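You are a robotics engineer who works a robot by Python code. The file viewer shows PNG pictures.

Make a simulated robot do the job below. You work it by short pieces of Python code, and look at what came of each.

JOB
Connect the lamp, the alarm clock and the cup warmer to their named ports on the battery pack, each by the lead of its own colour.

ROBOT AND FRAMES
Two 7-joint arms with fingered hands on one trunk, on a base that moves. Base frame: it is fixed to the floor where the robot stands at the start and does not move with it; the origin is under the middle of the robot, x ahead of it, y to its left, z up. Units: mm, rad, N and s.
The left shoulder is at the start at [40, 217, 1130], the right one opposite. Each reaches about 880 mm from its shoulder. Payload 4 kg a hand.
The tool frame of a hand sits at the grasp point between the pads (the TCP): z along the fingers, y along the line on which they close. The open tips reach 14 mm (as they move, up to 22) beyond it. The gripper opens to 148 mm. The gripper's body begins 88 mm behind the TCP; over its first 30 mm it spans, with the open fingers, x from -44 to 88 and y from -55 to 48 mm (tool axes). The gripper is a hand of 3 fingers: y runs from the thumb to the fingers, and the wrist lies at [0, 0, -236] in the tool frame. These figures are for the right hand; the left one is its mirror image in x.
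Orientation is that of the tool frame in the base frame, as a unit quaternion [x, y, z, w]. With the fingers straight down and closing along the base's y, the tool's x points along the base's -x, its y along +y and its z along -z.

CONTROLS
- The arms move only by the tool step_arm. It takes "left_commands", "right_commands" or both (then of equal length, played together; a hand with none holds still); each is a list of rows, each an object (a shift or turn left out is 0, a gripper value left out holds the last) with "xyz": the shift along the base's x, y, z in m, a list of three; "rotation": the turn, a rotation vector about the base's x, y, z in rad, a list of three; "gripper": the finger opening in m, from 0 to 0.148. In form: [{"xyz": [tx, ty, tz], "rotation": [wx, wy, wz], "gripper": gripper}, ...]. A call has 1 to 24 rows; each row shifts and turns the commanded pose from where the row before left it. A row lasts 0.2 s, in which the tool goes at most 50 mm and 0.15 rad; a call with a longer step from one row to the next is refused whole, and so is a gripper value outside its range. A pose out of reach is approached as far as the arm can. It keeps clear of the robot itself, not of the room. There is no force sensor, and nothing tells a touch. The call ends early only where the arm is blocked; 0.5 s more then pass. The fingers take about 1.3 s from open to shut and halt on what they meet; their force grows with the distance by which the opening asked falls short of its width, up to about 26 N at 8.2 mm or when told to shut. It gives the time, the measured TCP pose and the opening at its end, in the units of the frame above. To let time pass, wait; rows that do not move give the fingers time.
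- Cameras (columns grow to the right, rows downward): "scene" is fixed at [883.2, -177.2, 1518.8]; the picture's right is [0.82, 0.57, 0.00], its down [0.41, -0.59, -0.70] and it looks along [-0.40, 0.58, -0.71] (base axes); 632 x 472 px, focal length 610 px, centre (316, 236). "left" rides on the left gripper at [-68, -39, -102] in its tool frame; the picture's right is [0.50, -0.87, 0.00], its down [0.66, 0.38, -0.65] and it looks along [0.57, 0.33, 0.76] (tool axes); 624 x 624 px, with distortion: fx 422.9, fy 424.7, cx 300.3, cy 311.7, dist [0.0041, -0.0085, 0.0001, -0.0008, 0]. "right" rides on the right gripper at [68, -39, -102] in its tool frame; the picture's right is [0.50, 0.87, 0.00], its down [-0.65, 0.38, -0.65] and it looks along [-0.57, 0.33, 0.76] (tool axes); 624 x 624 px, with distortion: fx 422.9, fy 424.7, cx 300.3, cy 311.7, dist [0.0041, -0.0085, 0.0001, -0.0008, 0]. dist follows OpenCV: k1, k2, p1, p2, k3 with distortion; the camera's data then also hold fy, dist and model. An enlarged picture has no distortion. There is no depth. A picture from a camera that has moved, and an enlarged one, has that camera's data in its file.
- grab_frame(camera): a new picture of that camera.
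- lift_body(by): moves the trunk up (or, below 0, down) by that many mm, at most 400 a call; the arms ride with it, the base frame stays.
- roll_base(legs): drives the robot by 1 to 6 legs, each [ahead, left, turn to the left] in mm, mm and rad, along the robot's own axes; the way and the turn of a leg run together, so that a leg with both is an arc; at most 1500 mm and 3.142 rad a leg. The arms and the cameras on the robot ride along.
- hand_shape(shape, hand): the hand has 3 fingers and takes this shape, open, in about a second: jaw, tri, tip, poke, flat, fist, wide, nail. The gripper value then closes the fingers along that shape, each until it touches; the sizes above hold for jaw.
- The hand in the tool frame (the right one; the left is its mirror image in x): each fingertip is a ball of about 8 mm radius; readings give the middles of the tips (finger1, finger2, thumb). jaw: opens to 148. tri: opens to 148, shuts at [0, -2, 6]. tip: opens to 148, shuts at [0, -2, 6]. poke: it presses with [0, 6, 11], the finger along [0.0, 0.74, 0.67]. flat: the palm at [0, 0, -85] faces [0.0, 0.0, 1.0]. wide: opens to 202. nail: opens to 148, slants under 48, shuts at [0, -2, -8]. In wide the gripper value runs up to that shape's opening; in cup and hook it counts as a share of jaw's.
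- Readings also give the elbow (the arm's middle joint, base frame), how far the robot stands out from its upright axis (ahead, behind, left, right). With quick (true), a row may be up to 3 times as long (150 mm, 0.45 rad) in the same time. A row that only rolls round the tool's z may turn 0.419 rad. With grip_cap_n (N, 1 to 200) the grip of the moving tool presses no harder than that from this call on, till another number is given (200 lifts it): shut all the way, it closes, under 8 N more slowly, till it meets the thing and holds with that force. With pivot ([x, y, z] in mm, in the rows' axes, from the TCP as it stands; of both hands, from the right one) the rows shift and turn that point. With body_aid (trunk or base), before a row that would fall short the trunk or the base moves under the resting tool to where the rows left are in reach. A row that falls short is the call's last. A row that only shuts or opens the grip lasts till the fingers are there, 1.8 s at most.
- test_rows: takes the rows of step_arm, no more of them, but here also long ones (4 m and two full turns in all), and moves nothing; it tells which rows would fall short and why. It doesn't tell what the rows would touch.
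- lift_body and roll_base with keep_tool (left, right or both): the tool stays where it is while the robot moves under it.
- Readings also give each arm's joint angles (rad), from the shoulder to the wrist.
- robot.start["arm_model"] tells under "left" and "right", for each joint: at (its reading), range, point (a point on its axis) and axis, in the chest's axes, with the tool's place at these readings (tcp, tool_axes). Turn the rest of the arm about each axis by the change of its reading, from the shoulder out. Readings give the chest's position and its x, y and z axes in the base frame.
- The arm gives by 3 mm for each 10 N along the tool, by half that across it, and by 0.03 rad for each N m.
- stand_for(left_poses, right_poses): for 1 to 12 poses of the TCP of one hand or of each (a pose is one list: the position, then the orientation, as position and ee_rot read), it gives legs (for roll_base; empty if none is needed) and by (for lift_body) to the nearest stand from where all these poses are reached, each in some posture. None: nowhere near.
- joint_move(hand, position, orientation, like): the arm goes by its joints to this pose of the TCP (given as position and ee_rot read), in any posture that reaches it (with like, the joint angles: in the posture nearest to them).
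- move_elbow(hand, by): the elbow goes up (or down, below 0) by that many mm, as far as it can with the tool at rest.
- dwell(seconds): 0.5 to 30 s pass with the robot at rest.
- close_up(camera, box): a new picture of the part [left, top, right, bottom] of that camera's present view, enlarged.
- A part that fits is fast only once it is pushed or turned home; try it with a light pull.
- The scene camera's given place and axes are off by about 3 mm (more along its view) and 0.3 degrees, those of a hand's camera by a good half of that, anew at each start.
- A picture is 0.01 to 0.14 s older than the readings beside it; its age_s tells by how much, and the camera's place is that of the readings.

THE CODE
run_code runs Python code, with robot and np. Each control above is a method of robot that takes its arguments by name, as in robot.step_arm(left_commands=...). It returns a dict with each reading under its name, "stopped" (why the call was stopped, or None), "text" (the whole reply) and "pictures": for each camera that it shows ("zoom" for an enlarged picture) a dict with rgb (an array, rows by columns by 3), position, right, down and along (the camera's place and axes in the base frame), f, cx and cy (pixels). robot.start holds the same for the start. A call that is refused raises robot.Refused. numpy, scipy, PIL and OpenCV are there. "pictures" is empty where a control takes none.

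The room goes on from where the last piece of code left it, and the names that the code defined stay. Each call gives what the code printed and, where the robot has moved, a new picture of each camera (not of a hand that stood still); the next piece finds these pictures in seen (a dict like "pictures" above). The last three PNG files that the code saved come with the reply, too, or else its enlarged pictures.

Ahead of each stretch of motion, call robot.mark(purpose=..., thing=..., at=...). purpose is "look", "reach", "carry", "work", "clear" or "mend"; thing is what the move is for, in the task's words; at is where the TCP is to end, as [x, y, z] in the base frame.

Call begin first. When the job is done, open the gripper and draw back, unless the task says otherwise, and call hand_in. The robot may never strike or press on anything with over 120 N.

Request:
begin()

```text
The code runs in /workdir/runs/start0.
clock: 0.0
left_position: [131.4, 489.8, 1042.7]
left_ee_rot: [0.0, 1.0, -0.001, -0.002]
left_width: 147.8
left_shape: jaw
left_fingertips: [[-71.0, 41.0, 5.6], [71.8, 40.6, 5.9], [-1.0, -81.8, 6.2]]
left_joint angles: [1.792, 0.326, 1.04, 2.32, 0.337, 2.178, 1.204]
left_elbow: [364.2, 357.0, 1219.6]
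right_position: [450.0, 45.6, 1063.8]
right_ee_rot: [0.001, 1.0, 0.0, -0.002]
right_width: 148.1
right_shape: jaw
right_fingertips: [[71.2, 41.5, 6.0], [-71.4, 40.8, 5.7], [-0.3, -82.5, 5.9]]
right_joint angles: [1.918, 0.106, -1.492, 1.518, -1.946, 2.096, 2.306]
right_elbow: [382.6, -225.5, 1257.9]
trunk travel left (down, up): [-300.0, 206.0]
robot x, y, heading: [0.2, 0.4, 0.003]
stands out: [533.0, 276.0, 547.0, 285.0]
chest position: [4.4, 1.8, 1128.9]
chest axes: [[1.0, 0.0, -0.0041], [0.0, 1.0, -0.0016], [0.0041, 0.0016, 1.0]]
at 0 s; pictures: scene, right, left
```

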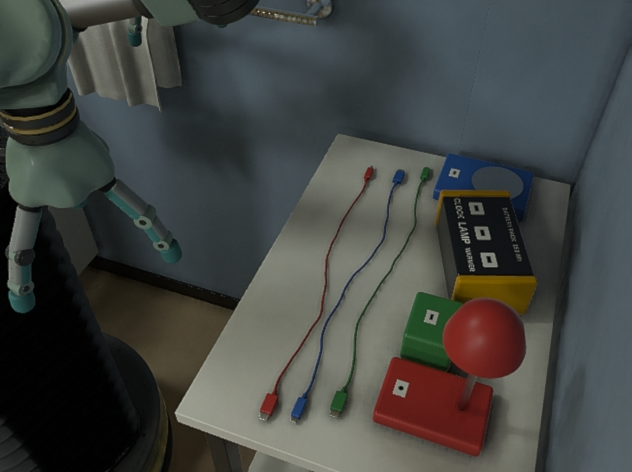

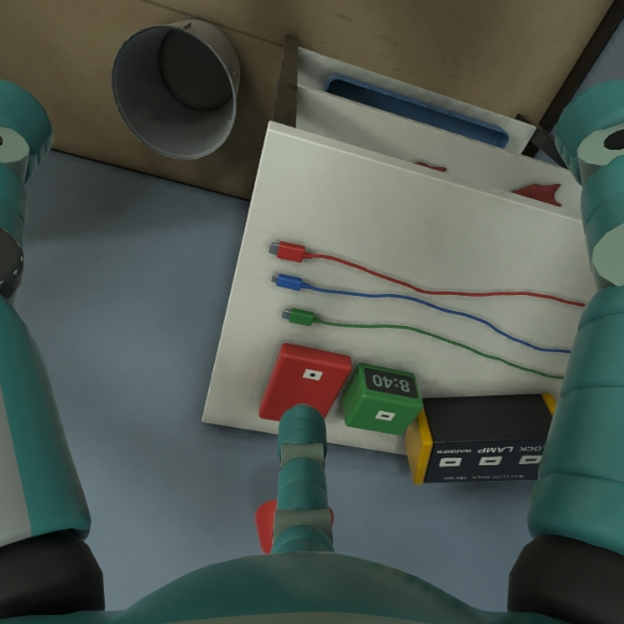

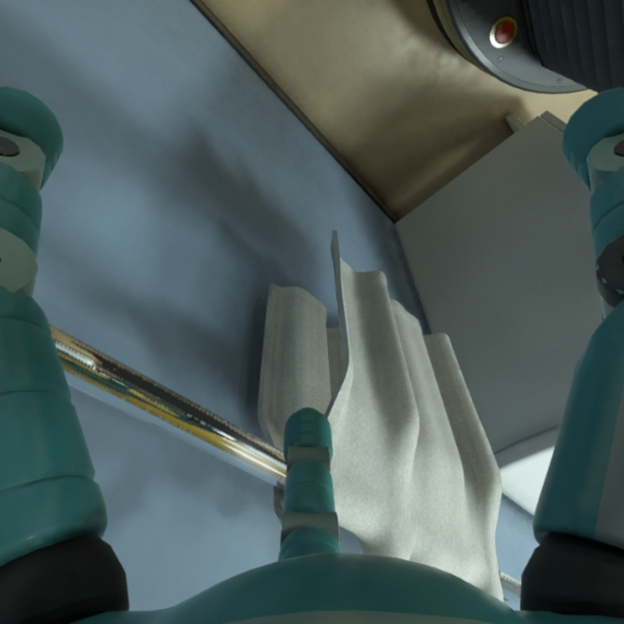

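```python
import json
print(robot.start.keys())
for k,v in robot.start['pictures'].items():
    print(k,{a:b for a,b in v.items() if a!='rgb'})
print(robot.start['arm_model'])
from PIL import Image
r=robot.close_up(camera='scene',box=[420,140,560,320])
print(r['text']); print({a:b for a,b in r['pictures']['zoom'].items() if a!='rgb'}, r['pictures']['zoom']['rgb'].shape)
r=robot.close_up(camera='scene',box=[350,270,550,470])
r=robot.close_up(camera='scene',box=[240,370,360,440])
```

```text
dict_keys(['stopped', 'text', 'clock', 'left_position', 'left_ee_rot', 'left_width', 'left_shape', 'left_fingertips', 'left_joint angles', 'left_elbow', 'right_position', 'right_ee_rot', 'right_width', 'right_shape', 'right_fingertips', 'right_joint angles', 'right_elbow', 'trunk travel left (down, up)', 'robot x, y, heading', 'stands out', 'chest position', 'chest axes', 'pictures', 'arm_model'])
scene {'position': array([ 883.2, -177.2, 1518.8]), 'right': array([0.8214, 0.5703, 0.    ]), 'down': array([ 0.4068, -0.586 , -0.7008]), 'along': array([-0.3997,  0.5756, -0.7134]), 'f': 610.1, 'cx': 316.0, 'cy': 236.0, 'age_s': 0.134}
right {'position': array([ 381.4,    6. , 1165.6]), 'right': array([-0.4989,  0.8666,  0.0022]), 'down': array([0.6573, 0.3766, 0.6529]), 'along': array([ 0.5649,  0.3271, -0.7575]), 'f': 422.9, 'cx': 300.3, 'cy': 311.7, 'fy': 424.7, 'dist': array([ 0.0041, -0.0085,  0.0001, -0.0008,  0.    ]), 'model': 'radial', 'age_s': 0.113}
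left {'position': array([ 199.1,  451.8, 1145.3]), 'right': array([-0.5002, -0.8659,  0.0021]), 'down': array([-0.6542,  0.3795,  0.6542]), 'along': array([-0.5673,  0.3258, -0.7563]), 'f': 422.9, 'cx': 300.3, 'cy': 311.7, 'fy': 424.7, 'dist': array([ 0.0041, -0.0085,  0.0001, -0.0008,  0.    ]), 'model': 'radial', 'age_s': 0.116}
{'left': {'at': [1.79228, 0.32585, 1.04022, 2.31937, 0.33737, 2.17887, 1.20463], 'range': [[-1.15192, 2.96706], [-0.40143, 2.56563], [-2.56563, 2.56563], [0.03491, 2.51327], [-2.86234, 2.86234], [-2.86234, 2.86234], [-3.00197, 3.00197]], 'point': [[35.3, 144.6, 1.2], [35.3, 214.8, 1.3], [136.5, 249.8, 24.6], [361.1, 356.1, 91.9], [292.8, 413.7, 120.8], [121.2, 485.6, 153.3], [121.6, 485.7, 98.3]], 'axis': [[0.0, -1.0, -0.0016], [-0.2238, -0.0016, 0.9746], [-0.9233, -0.3198, -0.2125], [-0.0351, -0.4807, 0.8762], [0.9086, -0.3805, -0.1724], [0.3064, -0.8096, 0.5007], [-0.0073, -0.0021, 1.0]], 'slides': [False, False, False, False, False, False, False], 'tcp': [122.9, 486.1, -82.3], 'tool_axes': [[-1.0, -0.0001, -0.0073], [-0.0001, 1.0, 0.0021], [0.0073, 0.0021, -1.0]]}, 'right': {'at': [1.91812, 0.10664, -1.49173, 1.51826, -1.94517, 2.09597, 2.30558], 'range': [[-1.15192, 2.96706], [-0.40143, 2.56563], [-2.56563, 2.56563], [0.03491, 2.51327], [-2.86234, 2.86234], [-2.86234, 2.86234], [-3.00197, 3.00197]], 'point': [[35.3, -148.2, 0.7], [35.3, -218.4, 0.6], [137.6, -230.1, 38.1], [378.5, -227.7, 129.0], [417.2, -145.0, 150.6], [440.1, 40.9, 175.2], [440.4, 41.1, 120.2]], 'axis': [[0.0, -1.0, -0.0016], [0.3443, 0.0015, -0.9389], [0.9335, -0.107, 0.3422], [-0.3511, -0.08, 0.9329], [0.1215, 0.984, 0.13], [-0.5763, 0.6456, -0.501], [0.0056, 0.0037, -1.0]], 'slides': [False, False, False, False, False, False, False], 'tcp': [441.4, 41.8, -60.5], 'tool_axes':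 [[-1.0, 0.0022, -0.0056], [0.0022, 1.0, 0.0037], [0.0056, 0.0037, -1.0]]}}
2.62 times; it has an f, cx and cy of its own
{'position': array([ 883.2, -177.2, 1518.8]), 'right': array([0.8214, 0.5703, 0.    ]), 'down': array([ 0.4068, -0.586 , -0.7008]), 'along': array([-0.3997,  0.5756, -0.7134]), 'f': 1599.8, 'cx': -140.3, 'cy': 251.7, 'age_s': 0.134} (472, 632, 3)
at 0 s; pictures: 002_zoom.png, 003_zoom.png, 004_zoom.png
```

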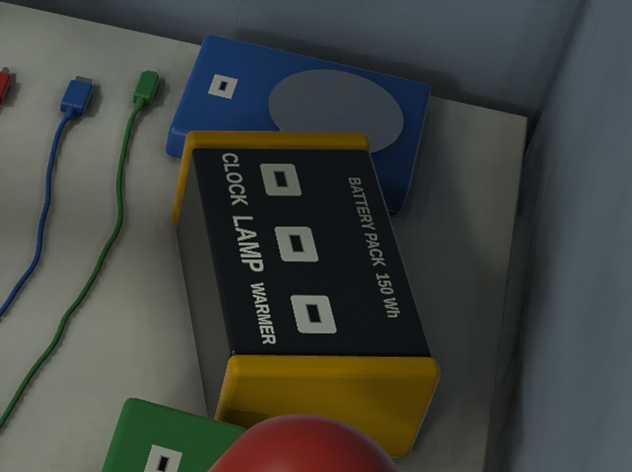

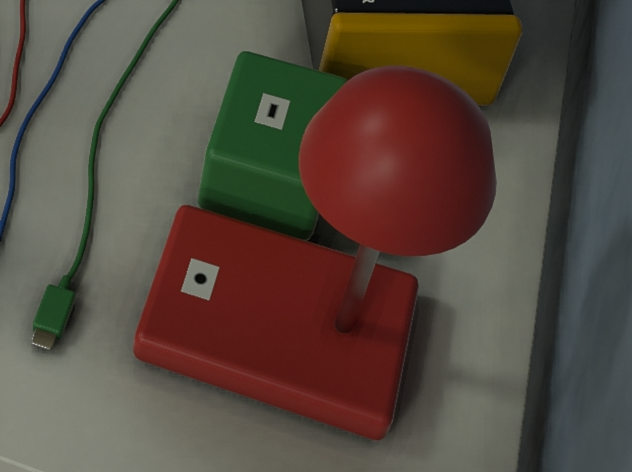

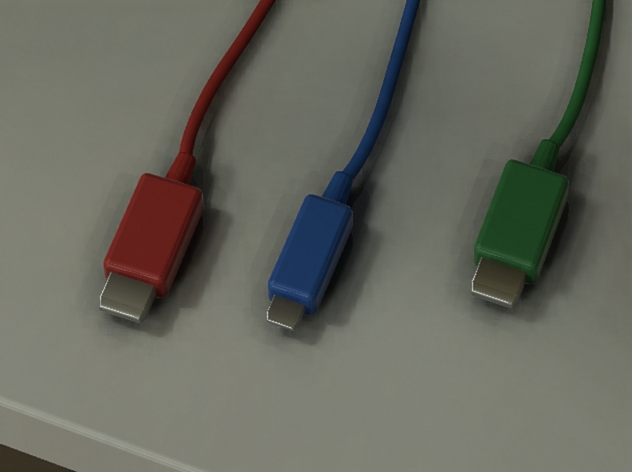

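```python
r=robot.close_up(camera='scene',box=[350,150,450,200])
r=robot.close_up(camera='right',box=[250,225,360,335])
r=robot.close_up(camera='right',box=[250,325,450,455])
```

```text
at 0 s; pictures: 005_zoom.png, 006_zoom.png, 007_zoom.png
```

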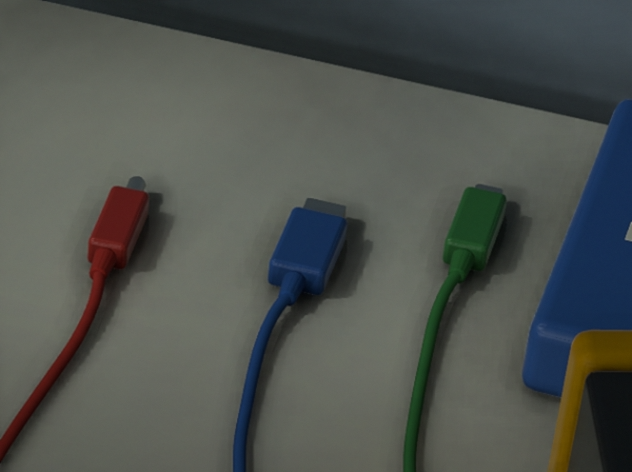

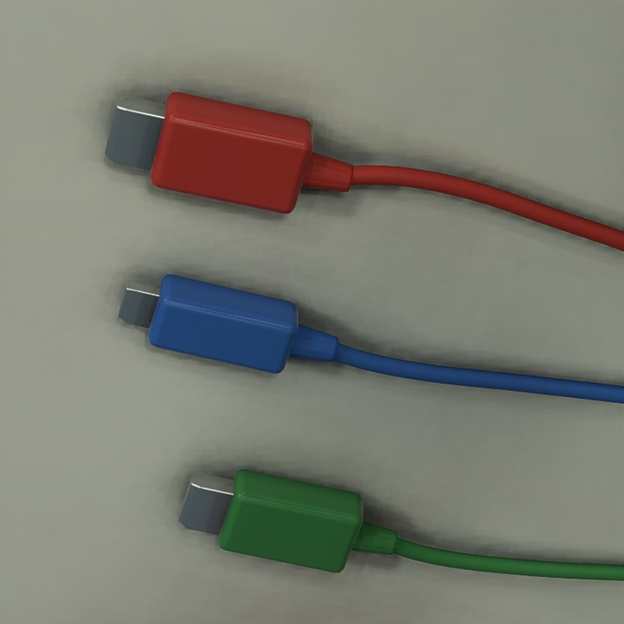

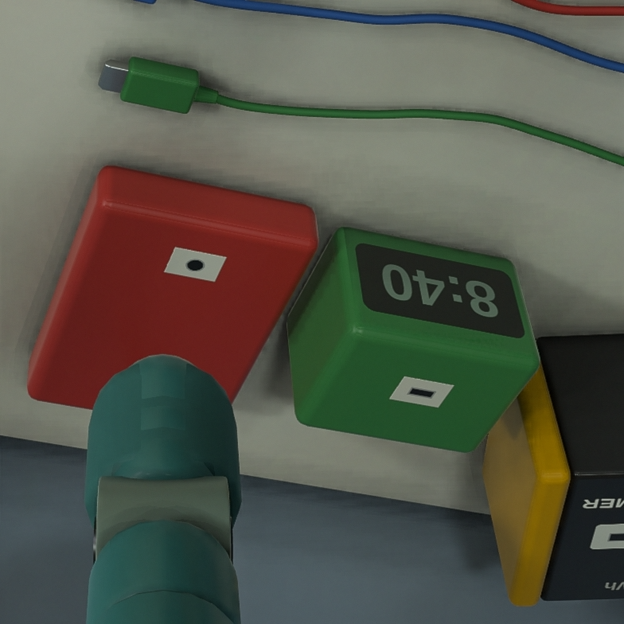

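```python
import cv2
from scipy.spatial.transform import Rotation as Rot
def ray(cam,u,v):
    f=cam['f']; fy=cam.get('fy',f)
    if cam.get('dist') is not None and cam.get('model','')!='':
        K=np.array([[f,0,cam['cx']],[0,fy,cam['cy']],[0,0,1]])
        p=cv2.undistortPoints(np.array([[[u,v]]],float),K,np.array(cam['dist'],float))[0,0]
        x,y=p
    else:
        x=(u-cam['cx'])/f; y=(v-cam['cy'])/fy
    d=np.array(cam['along'])+x*np.array(cam['right'])+y*np.array(cam['down'])
    return np.array(cam['position'],float), d/np.linalg.norm(d)
def onz(cam,u,v,z):
    o,d=ray(cam,u,v); return o+d*(z-o[2])/d[2]
def tri(*obs):
    A=np.zeros((3,3));b=np.zeros(3);rs=[]
    for cam,u,v in obs:
        o,d=ray(cam,u,v);M=np.eye(3)-np.outer(d,d);A+=M;b+=M@o;rs.append((o,M))
    p=np.linalg.solve(A,b)
    return p,[round(float(np.linalg.norm(M@(p-o))),2) for o,M in rs]
def proj(cam,p):
    p=np.array(p,float)-np.array(cam['position'])
    x=p@cam['right'];y=p@cam['down'];z=p@cam['along']
    x=x/z;y=y/z
    if cam.get('dist') is not None:
        k1,k2,p1,p2,k3=cam['dist'];r2=x*x+y*y;s=1+k1*r2+k2*r2*r2
        x,y=x*s+2*p1*x*y+p2*(r2+2*x*x), y*s+p1*(r2+2*y*y)+2*p2*x*y
    return np.array([cam['f']*x+cam['cx'],cam.get('fy',cam['f'])*y+cam['cy']]).T if np.ndim(x)==0 else np.stack([cam['f']*x+cam['cx'],cam.get('fy',cam['f'])*y+cam['cy']],-1)
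def zoom(camera,box):
    return robot.close_up(camera=camera,box=[int(round(b)) for b in box])['pictures']['zoom']
np.set_printoptions(precision=2,suppress=True,linewidth=150)
S0=robot.start['pictures']['scene'];R0=robot.start['pictures']['right']
for n,a,b in [('lamp port',(401,387.5),(312.5,375)),('clock port',(431.5,317),(385,416)),('warmer',(489,260),(451,462)),('lampP',(483,233),(490,461)),('corner',(175.5,413.5),(270,122.5))]:
    print(n,tri((S0,*a),(R0,*b)))
Zs1=zoom('scene',[445,190,525,280]);Zr1=zoom('right',[420,405,560,510]); Zs2=zoom('scene',[425,150,505,210])
```

```text
lamp port (array([735.42, 230.27, 805.95]), [1.58, 1.58])
clock port (array([723.51, 331.07, 840.23]), [1.17, 1.17])
warmer (array([748.29, 462.17, 854.65]), [0.63, 0.63])
lampP (array([718.53, 507.35, 855.6 ]), [1.2, 1.2])
corner (array([498.37,  44.68, 769.13]), [1.86, 1.86])
at 0 s; pictures: 008_zoom.png, 009_zoom.png, 010_zoom.png
```

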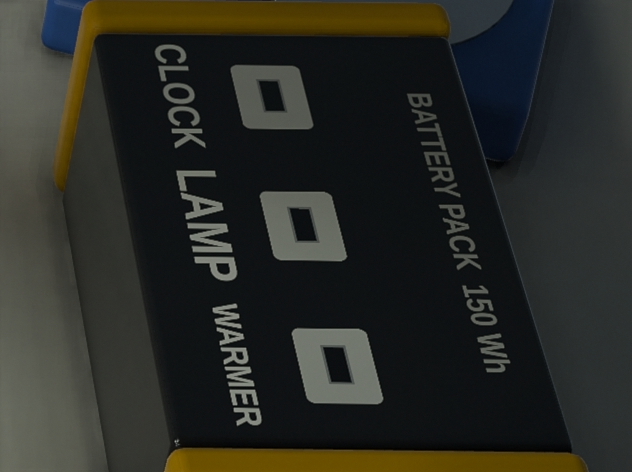

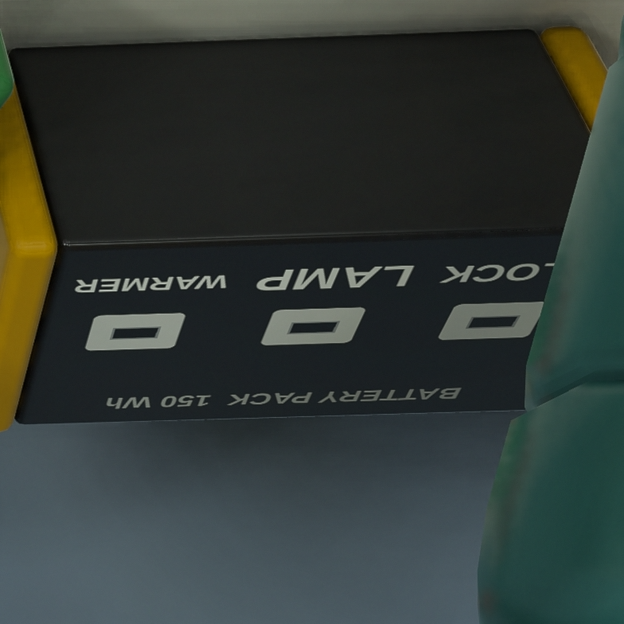

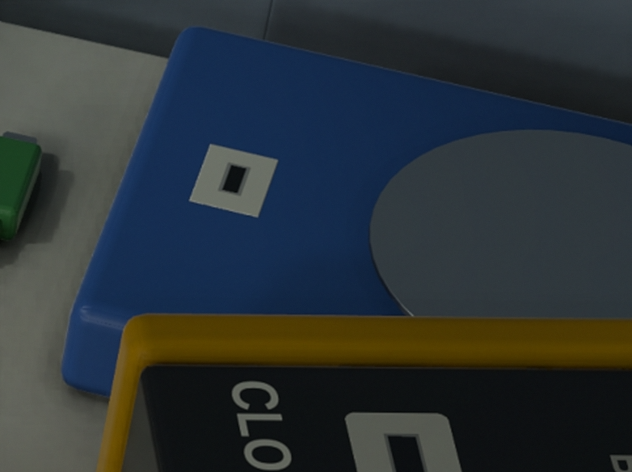

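```python
T=770
for n,uv in dict(corner=(175.5,413.5),c2=(338,133.5),c3=(571,184),near_edge=(330,470),wall_e=(540,470),
  redA=(269,404),blueC=(299,408),greenA=(339,401),redB=(370,173),blueA=(398.5,177),greenC=(425,174)).items():
    print(n,onz(S0,*uv,T+(0 if n[0] in 'cnw' else 10)))
print(onz(S0,454,173.5,795), onz(S0,476.5,208.5,855))
print('lamp head',tri((S0,484,338),(R0,295,530)))
print('lamp stem base',onz(S0,462,407,806))
def ortho(cam,z,x0,x1,y0,y1,s):
    # image: up = +x , left = +y
    xs=np.arange(x1,x0,-1/s);ys=np.arange(y1,y0,-1/s)
    X,Y=np.meshgrid(xs,ys,indexing='ij')
    P=np.stack([X,Y,np.full_like(X,z)],-1).reshape(-1,3)
    uv=proj(cam,P).reshape(len(xs),len(ys),2).astype(np.float32)
    return cv2.remap(np.ascontiguousarray(cam['rgb']),uv[...,0],uv[...,1],cv2.INTER_CUBIC)
Z=zoom('scene',[160,110,600,472])
im=ortho(Z,772,200,1000,0,900,1)
for g in range(200,1001,100):
    cv2.line(im,(0,1000-g),(900,1000-g),(255,255,0),1);cv2.putText(im,str(g),(2,1000-g-2),0,0.4,(255,255,0))
for g in range(0,901,100):
    cv2.line(im,(900-g,0),(900-g,800),(255,255,0),1);cv2.putText(im,str(g),(900-g+2,790),0,0.4,(255,255,0))
Image.fromarray(im).save('o.png')
```

```text
corner [499.12  46.29 770.  ]
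c2 [332.06 695.99 770.  ]
c3 [778.89 812.44 770.  ]
near_edge [711.8  100.25 770.  ]
wall_e [927.35 249.91 770.  ]
redA [597.13 124.64 780.  ]
blueC [633.49 142.74 780.  ]
greenA [671.51 181.69 780.  ]
redB [457.92 614.1  780.  ]
blueA [507.9  634.56 780.  ]
greenC [544.63 670.73 780.  ]
[594.88 685.38 795.  ] [686.59 554.98 855.  ]
lamp head (array([812.63, 247.22, 964.79]), [0.87, 0.87])
lamp stem base [813.38 252.   806.  ]
at 0 s; pictures: o.png
```

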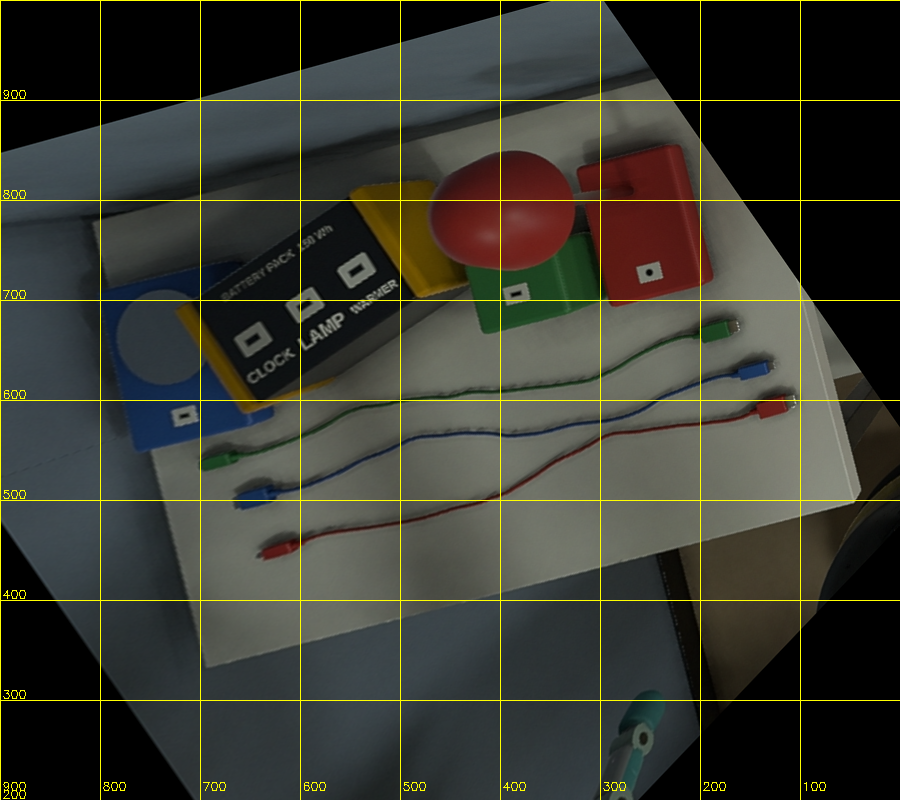

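```python
import time
TH=np.radians(14.45)
EX=np.array([np.cos(TH),np.sin(TH),0]);EY=np.array([-np.sin(TH),np.cos(TH),0]);EZ=np.array([0,0,1.])
RT=np.stack([EX,EY,EZ],1)
def tf(p): return np.array(p)@RT
def bf(p): return np.array(p,float)@RT.T
L0=robot.start['pictures']['left']
print('baseboard',tf(onz(S0,92,267,0)),tf(onz(S0,232,309,0)))
print('left cam floor line',tf(onz(L0,396,222,0)),tf(onz(L0,200,0,0)))
print('right cam floor line',tf(onz(R0,60,152,0)),tf(onz(R0,245,199,0)), tf(onz(R0,600,25,0)),tf(onz(R0,545,120,0)))
Za=zoom('scene',[250,385,320,430]);Zb=zoom('right',[255,225,325,295]);Zc=zoom('scene',[0,100,280,330])
```

```text
baseboard [-355.17  613.03    0.  ] [157.82 616.3    0.  ]
left cam floor line [-351.41  622.74    0.  ] [392.01 606.63   0.  ]
right cam floor line [ 957.76 -607.5     0.  ] [958.97 -93.53   0.  ] [314.94 617.24   0.  ] [530.19 624.44   0.  ]
at 0 s; pictures: 012_zoom.png, 013_zoom.png, 014_zoom.png
```

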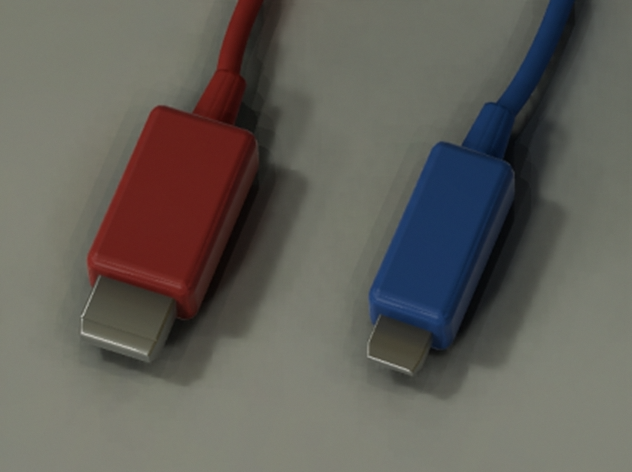

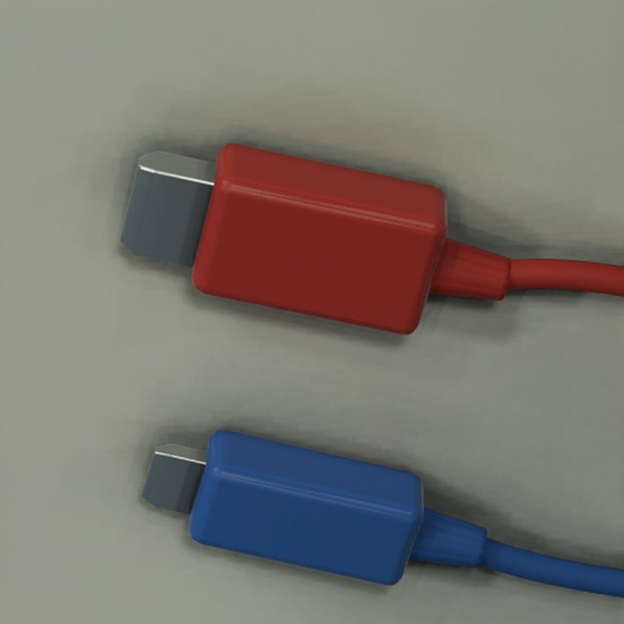

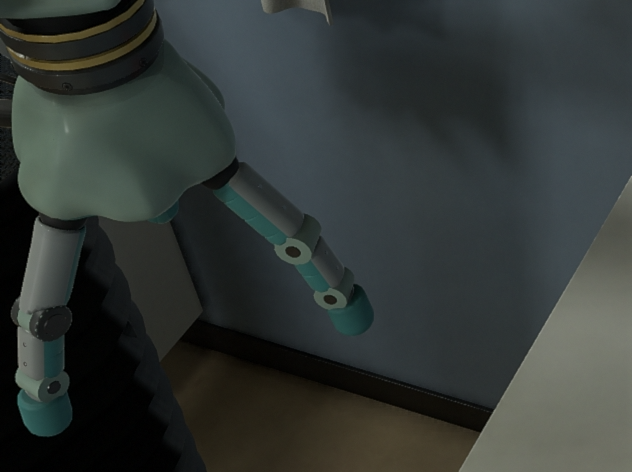

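```python
# correspondences (top face corners, approx)
pts={'A shell top R(front)':((152,341),(130,252)),'A shell top L(front)':((81,318),(150,166)),
 'A body fl':((90,262),(218,178)),'A body fr':((186,290),(196,290)),'A body rl':((158,106),(440,222)),'A body rr':((250,133),(412,332)),
 'A relief end':((231,78),(509,277)),
 'C body fl':((372,291),(210,463)),'C body fr':((443,314),(192,539)),'C body rl':((441,143),(420,508)),'C body rr':((509,163),(400,583)),'C relief end':((501,108),(485,546)),
 'C shell L':((367,344),(154,453)),'C shell R':((417,358),(143,501))}
for n,(a,b) in pts.items():
    p,e=tri((Za,*a),(Zb,*b));print(n,tf(p),e)
print('rail', tri((S0,255,11),(L0,100,360)))
for uv in [(55,335),(280,465),(520,590)]:
    o,d=ray(L0,*uv); 
    for Y in (550,570):
        print(uv,tf(o+d*(Y-o@EY)/(d@EY)))
for uv in [(255,11),(320,20),(160,108),(78,93)]:
    o,d=ray(S0,*uv); 
    for Y in (550,570):
        print('S',uv,tf(o+d*(Y-o@EY)/(d@EY)))
```

```text
A shell top R(front) [616.67 -53.34 786.01] [1.12, 1.12]
A shell top L(front) [605.24 -53.38 784.97] [1.38, 1.38]
A body fl [603.45 -45.63 786.93] [1.26, 1.26]
A body fr [618.6  -44.89 787.7 ] [0.92, 0.92]
A body rl [602.55 -18.85 786.65] [1.32, 1.32]
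A body rr [617.5  -18.41 787.78] [0.95, 0.95]
A relief end [609.96  -8.36 782.81] [0.93, 0.93]
C body fl [643.63 -36.48 787.42] [1.79, 1.79]
C body fr [654.87 -36.33 788.28] [1.44, 1.44]
C body rl [644.13  -9.64 786.04] [1.33, 1.33]
C body rr [655.1   -9.51 787.34] [0.96, 0.96]
C relief end [649.78   0.5  783.13] [1.23, 1.23]
C shell L [645.56 -43.3  785.2 ] [1.74, 1.74]
C shell R [653.13 -42.92 785.29] [1.79, 1.79]
rail (array([ 73.3 , 733.21, 929.08]), [25.96, 25.96])
(55, 335) [ 288.95  550.   1015.16]
(55, 335) [286.9  570.   999.11]
(280, 465) [ 156.14  550.   1021.68]
(280, 465) [ 137.72  570.   1006.43]
(520, 590) [-138.37  550.   1023.48]
(520, 590) [-193.11  570.   1008.46]
S (255, 11) [ 346.58  550.   1025.71]
S (255, 11) [ 336.72  570.   1015.24]
S (320, 20) [ 469.49  550.   1029.77]
S (320, 20) [ 462.24  570.   1019.39]
S (160, 108) [ 99.7  550.   765.98]
S (160, 108) [ 84.6  570.   749.99]
S (78, 93) [-115.44  550.    756.36]
S (78, 93) [-135.11  570.    740.17]
at 0 s; pictures: none, as the robot has not moved
```

```python
st=robot.start
def pose(r,h): return np.array(r[h+'_position'],float),Rot.from_quat(r[h+'_ee_rot']).as_matrix()
pR,RR=pose(st,'right')
e=RR@np.array([-0.866,0.5,0]);nn=np.cross(e,RR[:,2]);nn*=np.sign(nn@(S0['position']-pR))
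def onplane(cam,u,v,p0,n):
    o,d=ray(cam,u,v);return o+d*((p0-o)@n)/(d@n)
for n,uv,off in [('tip',(353,319),0),('dj',(331,299),9),('mj',(293,251),10),('base',(222,172),0),('prox out',(300,210),0),('prox in',(272,243),0),('prox out2',(243,163),0),('prox in2',(213,195),0),('mj out',(318,226),0),('dj out',(353,280),0),('tip out',(373,312),0),('tip in',(333,328),0),('palm',(237,160),0),('palm2',(222,105),0),('palm3',(175,52),0),('wrist',(160,15),0)]:
    p=onplane(Zc,*uv,pR+nn*off,nn)-pR
    print(n,round(p@e,1),round(p@RR[:,2],1))
Zd=zoom('scene',[90,160,210,280]); Ze=zoom('scene',[0,170,80,330])
```

```text
tip 81.8 3.8
dj 77.3 -19.7
mj 65.5 -51.9
base 37.8 -89.2
prox out 69.3 -68.7
prox in 51.4 -46.2
prox out2 48.8 -95.3
prox in2 30.1 -74.8
mj out 75.9 -59.2
dj out 86.5 -24.4
tip out 92.9 -2.3
tip in 70.2 11.7
palm 46.5 -96.8
palm2 47.2 -127.3
palm3 33.9 -153.7
wrist 32.6 -171.5
at 0 s; pictures: 015_zoom.png, 016_zoom.png
```

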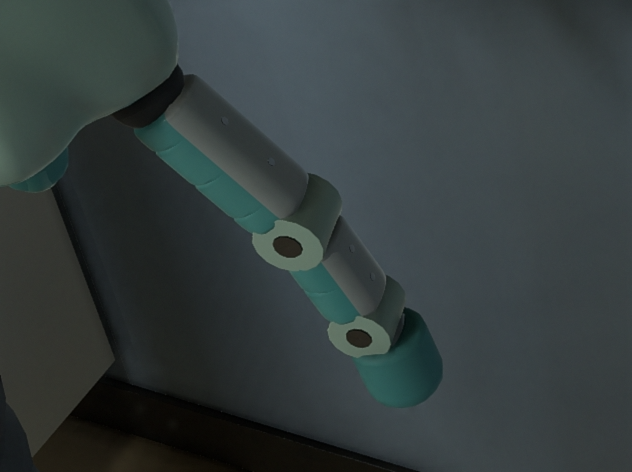

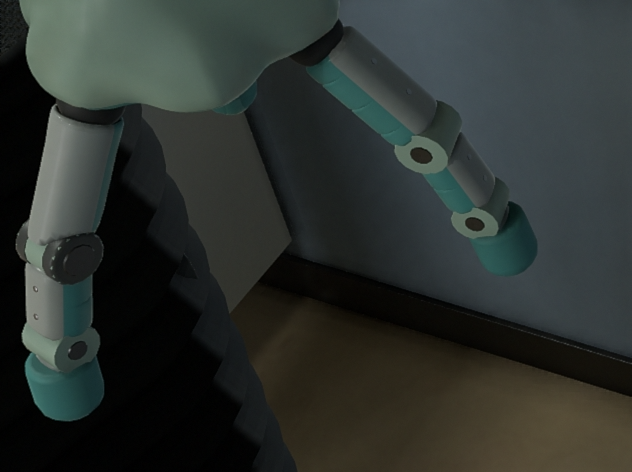

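```python
Zf=zoom('left',[255,385,365,495])
pL,RL=pose(st,'left')
im=Zf['rgb'].copy()
for t in st['left_fingertips']:
    c=pL+RL@np.array(t);uv=proj(Zf,c);d=(c-Zf['position'])@Zf['along']
    print(t,uv,d)
    cv2.circle(im,tuple(int(x) for x in uv),int(8*Zf['f']/d),(255,255,0),1)
Image.fromarray(im).save('a.png')
im=Zd['rgb'].copy()
for t in st['right_fingertips']:
    c=pR+RR@np.array(t);uv=proj(Zd,c);d=(c-Zd['position'])@Zd['along']
    cv2.circle(im,tuple(int(x) for x in uv),int(8*Zd['f']/d),(255,255,0),1)
Image.fromarray(im).save('b.png')

AM=st['arm_model']
def fk(h,q,chest_p=None,chest_R=None,full=False):
    m=AM[h];R=np.eye(3);t=np.zeros(3);pts=[];axs=[]
    for i in range(7):
        p=R@np.array(m['point'][i])+t;a=R@np.array(m['axis'][i]);a/=np.linalg.norm(a)
        pts.append(p);axs.append(a)
        Ri=Rot.from_rotvec(a*(q[i]-m['at'][i])).as_matrix()
        R=Ri@R;t=Ri@(t-p)+p
    tcp=R@np.array(m['tcp'])+t;TA=R@np.array(m['tool_axes']).T
    pts=np.array(pts);axs=np.array(axs)
    if chest_p is not None:
        tcp=chest_R@tcp+chest_p;TA=chest_R@TA;pts=pts@chest_R.T+chest_p;axs=axs@chest_R.T
    return (tcp,TA,pts,axs) if full else (tcp,TA)
cp=np.array(st['chest position']);cR=np.array(st['chest axes']).T
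for h in ('left','right'):
    o=fk(h,st[h+'_joint angles'],cp,cR,True);print(o[0],st[h+'_position']);print(o[1]);print(o[2])
```

```text
[-71.0, 41.0, 5.6] [-1333.81 -1390.18] 105.98388659741684
[71.8, 40.6, 5.9] [275.94 233.23] 186.65831553782232
[-1.0, -81.8, 6.2] [ 1869.06 -1411.84] 105.74345821917883
[ 126.66  487.52 1045.26] [131.4, 489.8, 1042.7]
[[-1.  0.  0.]
 [ 0.  1.  0.]
 [-0.  0. -1.]]
[[  39.7   146.4  1129.72]
 [  39.71  216.6  1129.71]
 [ 141.    251.65 1152.51]
 [ 365.88  358.09 1218.66]
 [ 297.66  415.69 1247.76]
 [ 126.14  487.5  1280.87]
 [ 126.26  487.49 1225.87]]
[ 445.66   43.65 1066.36] [450.0, 45.6, 1063.8]
[[-1.  0.  0.]
 [ 0.  1.  0.]
 [-0.  0. -1.]]
[[  39.7  -146.4  1129.69]
 [  39.7  -216.6  1129.7 ]
 [ 142.17 -228.17 1166.79]
 [ 383.45 -225.46 1256.67]
 [ 422.22 -142.71 1277.94]
 [ 445.18   43.25 1302.07]
 [ 445.29   43.33 1247.07]]
at 0 s; pictures: a.png, b.png
```

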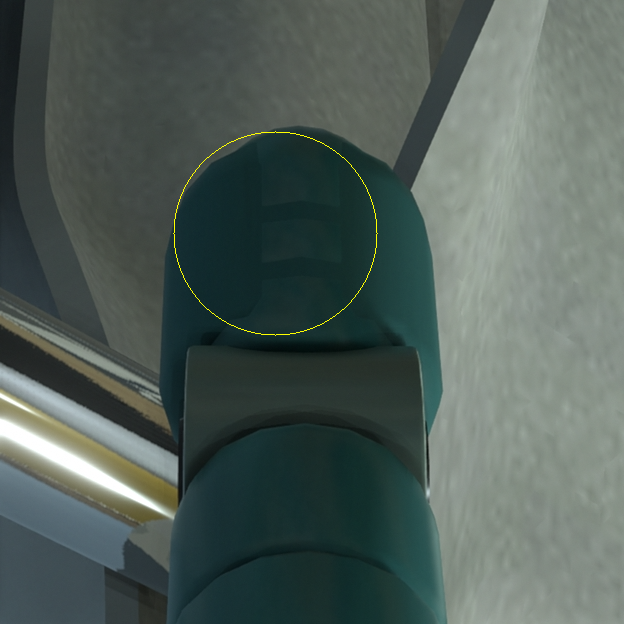

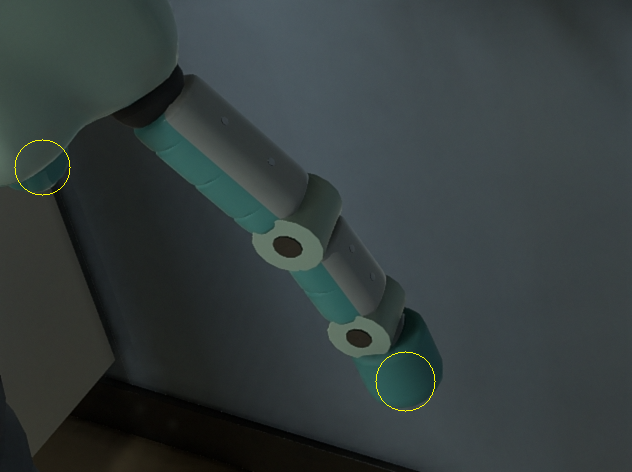

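```python
from scipy.optimize import least_squares
def unit(v): v=np.array(v,float);return v/np.linalg.norm(v)
def toolR(t,n,a):
    t=unit(t);n=unit(n-t*(n@t))
    z=t*np.sin(a)-n*np.cos(a);y=-(t*np.cos(a)+n*np.sin(a));return np.stack([np.cross(y,z),y,z],1)
def ik(h,p,R,q0,cp,cR,it=150,elbow_fn=None):
    rg=np.array(AM[h]['range']);q=np.clip(np.array(q0,float),rg[:,0]+.05,rg[:,1]-.05)
    for k in range(it):
        tcp,TA,pts,axs=fk(h,q,cp,cR,True)
        e=np.r_[(p-tcp)/300,Rot.from_matrix(R@TA.T).as_rotvec()]
        if np.linalg.norm(e)<1e-4:break
        J=np.r_[np.cross(axs,tcp-pts).T/300,axs.T]
        dq=J.T@np.linalg.solve(J@J.T+1e-3*np.eye(6),e)
        m=np.abs(dq).max()
        if m>.3:dq*=.3/m
        q=np.clip(q+dq,rg[:,0]+.05,rg[:,1]-.05)
    return q,np.linalg.norm(e),pts
A=np.radians(50)
PK=np.radians(33.6) # pack normal heading in base frame
nP=-np.array([np.cos(PK),np.sin(PK),0])
def pick_pose(c,t,a=A):
    R=toolR(t,EZ,a);return c-R@np.array([0,9,10.]),R
def ins_pose(c,n,a=A):
    R=toolR(-EZ,n,a);return c+EZ*21-R@np.array([0,9,10.]),R
KP={'redA':pick_pose(bf([610,-25,783]),-EY),'blueC':pick_pose(bf([649,-16,783]),-EY),'greenA':pick_pose(bf([695,14,783]),-EY),
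'redB':pick_pose(bf([597,474,783]),EY),'blueA':pick_pose(bf([650,481,783]),EY),'greenC':pick_pose(bf([695,507,783]),EY),
'lamp':ins_pose(bf([769.5,39,806]),-EX),'clock':ins_pose(bf([783,139.6,840]),-EX),'warmer':ins_pose(bf([747,515,797]),-EX),
'pW':ins_pose(bf([840,260,855]),nP),'pL':ins_pose(bf([822,311.5,855]),nP),'pC':ins_pose(bf([803,365.6,855]),nP)}
def chest(X,Y,hd,lift):
    Rz=Rot.from_rotvec([0,0,TH+hd]).as_matrix();return bf([X,Y,0])+Rz@np.array([4.4,1.8,1128.9+lift]),Rz
t0=time.time()
for h,stand in [('left',(150,0,0,0)),('left',(170,40,0,-50)),('right',(190,200,0,-50))]:
    print(h,stand);c,Rz=chest(*stand)
    for k,(p,R) in KP.items():
        q,e,pts=ik(h,p,R,st[h+'_joint angles'],c,Rz)
        print('  ',k,q,round(e,3),'elbow',tf(pts[3]).round())
print(time.time()-t0)
```

```text
left (150, 0, 0, 0)
   redA [ 1.8  -0.35  2.52  1.83  1.37  1.73  2.85] 0.537 elbow [ 535.  107. 1188.]
   blueC [ 1.76 -0.35  2.52  1.64  1.33  1.71  2.95] 0.393 elbow [ 537.  107. 1173.]
   greenA [ 1.19 -0.35  1.53  1.55  1.18  2.81  2.66] 0.745 elbow [ 519.  119. 1003.]
   redB [ 0.96 -0.12  0.9   2.09  0.04  2.81  2.95] 2.205 elbow [501. 197. 938.]
   blueA [ 1.72 -0.24  2.52  1.57 -0.75  0.41  2.19] 0.0 elbow [ 548.  148. 1160.]
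   greenC [ 1.68 -0.13  2.52  1.32 -0.66  0.56  1.94] 0.0 elbow [ 555.  186. 1145.]
   lamp [ 0.57 -0.16 -0.42  1.73  2.25  2.07  2.83] 0.0 elbow [408. 149. 844.]
   clock [ 0.59 -0.2  -0.05  1.84  2.19  2.16  2.38] 0.0 elbow [416. 144. 851.]
   warmer [0.99 0.03 1.22 1.53 2.2  2.03 1.24] 0.0 elbow [500. 255. 940.]
   pW [ 0.76 -0.04  0.02  1.58  2.2   2.04  2.68] 0.0 elbow [464. 202. 887.]
   pL [ 0.73 -0.05  0.19  1.66  2.18  2.06  2.49] 0.0 elbow [457. 206. 880.]
   pC [ 0.74 -0.06  0.38  1.71  2.17  2.06  2.29] 0.0 elbow [458. 207. 881.]
left (170, 40, 0, -50)
   redA [ 1.98 -0.35  2.52  2.05  1.39  1.75  2.83] 0.793 elbow [ 539.  147. 1198.]
   blueC [ 1.94 -0.35  2.52  1.86  1.34  1.73  2.95] 0.668 elbow [ 544.  147. 1184.]
   greenA [ 1.85 -0.35  2.52  1.59  1.27  1.75  2.95] 0.395 elbow [ 552.  147. 1154.]
   redB [ 1.02 -0.25  0.8   2.29 -0.14  2.81  2.95] 2.071 elbow [527. 187. 911.]
   blueA [ 1.15 -0.19  0.86  2.01 -0.19  2.81  2.95] 2.241 elbow [550. 210. 952.]
   greenC [ 1.82 -0.26  2.52  1.54 -0.61  0.52  1.94] 0.0 elbow [ 562.  178. 1145.]
   lamp [ 0.67 -0.18 -0.55  1.78  2.09  2.35  2.77] 0.0 elbow [453. 176. 819.]
   clock [ 0.69 -0.12 -0.27  1.91  2.02  2.51  2.37] 0.0 elbow [463. 204. 820.]
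   warmer [ 1.06 -0.08  1.2   1.76  1.94  2.27  1.05] 0.0 elbow [535. 254. 911.]
   pW [ 0.82 -0.   -0.16  1.68  2.05  2.38  2.61] 0.0 elbow [498. 250. 855.]
   pL [ 0.78  0.02 -0.02  1.78  2.02  2.42  2.44] 0.0 elbow [489. 265. 843.]
   pC [0.76 0.   0.18 1.85 1.98 2.43 2.21] 0.0 elbow [484. 263. 837.]
right (190, 200, 0, -50)
   redA [ 1.73  0.19 -2.26  1.86 -2.34  2.22  2.4 ] 0.0 elbow [ 591.  -61. 1121.]
   blueC [ 1.73  0.14 -2.27  1.69 -2.33  2.19  2.27] 0.0 elbow [ 593.  -46. 1120.]
   greenA [ 1.71  0.03 -2.28  1.43 -2.29  2.17  2.12] 0.0 elbow [ 595.   -6. 1112.]
   redB [ 1.71 -0.16 -2.2   1.59 -2.32  0.09  0.91] 0.0 elbow [ 585.   66. 1112.]
   blueA [ 1.84 -0.34 -2.52  1.35 -1.89 -0.34  0.95] 0.0 elbow [ 562.  122. 1146.]
   greenC [ 1.4  -0.19 -1.78  1.02 -1.28  0.64 -0.83] 0.0 elbow [ 577.   80. 1014.]
   lamp [ 0.81  0.61 -0.76  2.21 -2.81  2.09  2.95] 0.837 elbow [ 470. -209.  881.]
   clock [ 1.04  0.42 -0.96  2.11 -2.81  2.21  2.95] 0.98 elbow [ 535. -144.  921.]
   warmer [ 1.06 -0.35 -1.23  1.35 -2.81  1.82  2.95] 1.285 elbow [526. 136. 928.]
   pW [ 1.13  0.13 -0.98  1.63 -2.81  1.85  2.95] 0.574 elbow [568. -39. 940.]
   pL [ 1.14  0.04 -1.03  1.62 -2.81  1.88  2.95] 0.673 elbow [570.  -5. 943.]
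   pC [ 1.16 -0.07 -1.08  1.58 -2.81  1.88  2.95] 0.763 elbow [568.  35. 948.]
2.544208288192749
at 0 s; pictures: none, as the robot has not moved
```

```python
def rotv(a,t):
    K=np.array([[0,-a[2],a[1]],[a[2],0,-a[0]],[-a[1],a[0],0]]);return np.eye(3)+np.sin(t)*K+(1-np.cos(t))*K@K
def wrap(x): return (x+np.pi)%(2*np.pi)-np.pi
def pk1(a,u,v):
    up=u-a*(a@u);vp=v-a*(a@v);return np.arctan2(a@np.cross(up,vp),up@vp)
def pk2(a1,a2,u,v):
    # rot(a1,t1) rot(a2,t2) u = v
    c=a1@a2;al=(c*(a2@u)-a1@v)/(c*c-1);be=(c*(a1@v)-a2@u)/(c*c-1);cr=np.cross(a1,a2)
    g2=(u@u-al*al-be*be-2*al*be*c)/(cr@cr)
    if g2<0:return []
    out=[]
    for s in(1,-1):
        z=al*a1+be*a2+s*np.sqrt(g2)*cr;out.append((pk1(a1,z,v),pk1(a2,u,z)))
    return out
GE={}
for h in('left','right'):
    m=AM[h];ax=[unit(a) for a in m['axis']];P=np.array(m['point'])
    S=P[1];W=P[5];q4s=np.linspace(0.035,2.513,500)
    ds=np.array([np.linalg.norm(P[3]+rotv(ax[3],q-m['at'][3])@(W-P[3])-S) for q in q4s])
    GE[h]=dict(ax=ax,P=P,S=S,W=W,q4s=q4s,ds=ds,at=np.array(m['at']),rg=np.array(m['range']),TA=np.array(m['tool_axes']).T,wt=np.array(m['tool_axes'])@(W-np.array(m['tcp'])))
print(GE['left']['ds'][[0,20,50,100,-1]],GE['left']['wt'])
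def iks(h,p,R,cp,cR,q3s):
    g=GE[h];ax=g['ax'];at=g['at'];out=[]
    Rc=cR.T@R;w=cR.T@(p+R@g['wt']-cp)-g['S'];d=np.linalg.norm(w)
    i0=np.argmax(g['ds'])
    if d>g['ds'][i0] or d<g['ds'][-1]:return out
    q4=np.interp(-d,-g['ds'][i0:],g['q4s'][i0:]);R4=rotv(ax[3],q4-at[3])
    w4=g['P'][3]+R4@(g['W']-g['P'][3])-g['S']
    for q3 in q3s:
        R3=rotv(ax[2],q3-at[2]);u=R3@w4
        for t1,t2 in pk2(ax[0],ax[1],u,w*np.linalg.norm(u)/d):
            q1=wrap(t1+at[0]-0.9)+0.9;q2=wrap(t2+at[1]-1)+1
            if not(g['rg'][0,0]<q1<g['rg'][0,1] and g['rg'][1,0]<q2<g['rg'][1,1]):continue
            R12=rotv(ax[0],t1)@rotv(ax[1],t2);Ra=R12@R3@R4;Rw=Ra.T@Rc@g['TA'].T
            el=cR@(g['S']+R12@R3@(g['P'][3]-g['S']))+cp
            for t5,t6 in pk2(ax[4],ax[5],ax[6],Rw@ax[6]):
                R7=(rotv(ax[4],t5)@rotv(ax[5],t6)).T@Rw;x=unit(np.cross(ax[6],[1,.3,.2]));t7=pk1(ax[6],x,R7@x)
                out.append((np.array([q1,q2,q3,q4,wrap(t5+at[4]),wrap(t6+at[5]),wrap(t7+at[6])]),el))
    return out
for h,stand,q3s in [('left',(150,0,0,0),[0.6,1.2,1.8]),('right',(170,170,0,0),[-0.6,-1.2,-1.8])]:
    print(h,stand);c,Rz=chest(*stand)
    for k,(p,R) in KP.items():
        for q,el in iks(h,p,R,c,Rz,q3s):
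            if (q[5]>0): print('  %7s'%k,q,'elbow',tf(el).round())
```

```text
[644.05 645.7  645.25 636.71 269.12] [  -0.02   -0.01 -235.61]
left (150, 0, 0, 0)
     redB [ 0.54 -0.28  0.6   1.8   1.42  1.71  0.2 ] elbow [395. 132. 839.]
    blueA [ 0.65 -0.22  0.6   1.57  1.4   1.69  0.33] elbow [429. 153. 860.]
   greenC [ 0.76 -0.12  0.6   1.32  1.42  1.66  0.44] elbow [459. 190. 883.]
   greenC [ 1.02 -0.33  1.2   1.32  1.17  1.12  0.58] elbow [499. 126. 956.]
   greenC [ 1.34 -0.35  1.8   1.32  0.72  0.69  0.92] elbow [ 533.  119. 1045.]
   warmer [0.59 0.34 0.6  1.53 2.82 1.99 1.9 ] elbow [400. 354. 863.]
   warmer [0.97 0.03 1.2  1.53 2.21 2.04 1.25] elbow [498. 256. 936.]
   warmer [ 1.42 -0.    1.8   1.53  1.93  1.66  0.93] elbow [ 550.  246. 1068.]
       pL [ 0.86 -0.34  0.6   1.65  2.01  1.82  2.24] elbow [472. 111. 921.]
       pC [-1.15  2.45  0.6   1.71 -2.45  0.88 -1.62] elbow [ 465.  437. 1229.]
       pC [ 0.83 -0.21  0.6   1.71  2.07  1.94  2.14] elbow [473. 156. 905.]
right (170, 170, 0, 0)
   greenA [ 1.33  0.05 -1.8   1.16  2.91  2.88  1.38] elbow [ 564.  -34. 1036.]
     redB [ 0.88 -0.15 -1.2   1.33 -2.38  1.12 -0.68] elbow [492.  35. 911.]
     redB [ 1.28 -0.12 -1.8   1.33 -1.84  0.53 -0.26] elbow [ 553.   26. 1023.]
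    blueA [ 0.98 -0.21 -1.2   1.05 -2.15  1.04 -0.88] elbow [508.  58. 944.]
    blueA [ 1.3  -0.19 -1.8   1.05 -1.39  0.56 -0.75] elbow [ 548.   51. 1029.]
     lamp [ 0.63  0.27 -0.6   1.93  2.59  2.13  3.06] elbow [ 440. -127.  856.]
     lamp [ 1.    0.55 -1.2   1.93  3.04  1.85 -2.54] elbow [ 492. -213.  964.]
     lamp [ 1.44  0.57 -1.8   1.93 -2.95  1.52 -1.99] elbow [ 529. -220. 1081.]
    clock [ 0.7  -0.04 -0.6   1.78  2.29  2.27  2.91] elbow [465. -16. 869.]
    clock [ 1.09  0.27 -1.2   1.78  2.92  2.05 -2.61] elbow [ 534. -117.  973.]
    clock [ 1.53  0.3  -1.8   1.78 -2.86  1.61 -1.96] elbow [ 567. -127. 1108.]
       pW [ 0.89 -0.2  -0.6   1.35  2.7   1.84  2.93] elbow [501.  42. 926.]
       pW [ 1.19  0.05 -1.2   1.35 -3.01  1.59 -2.77] elbow [ 555.  -36. 1006.]
       pW [ 1.56  0.07 -1.8   1.35 -2.52  1.17 -2.25] elbow [ 576.  -44. 1119.]
       pL [ 0.87 -0.32 -0.6   1.29  2.59  1.83  2.95] elbow [487.  85. 930.]
       pL [ 1.18 -0.08 -1.2   1.29 -3.09  1.63 -2.75] elbow [ 550.    9. 1004.]
       pL [ 1.55 -0.05 -1.8   1.29 -2.53  1.22 -2.22] elbow [ 573.    1. 1118.]
       pC [ 1.18 -0.22 -1.2   1.18  3.13  1.65 -2.73] elbow [ 538.   59. 1007.]
       pC [ 1.55 -0.19 -1.8   1.18 -2.53  1.25 -2.2 ] elbow [ 563.   51. 1116.]
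at 0 s; pictures: none, as the robot has not moved
```

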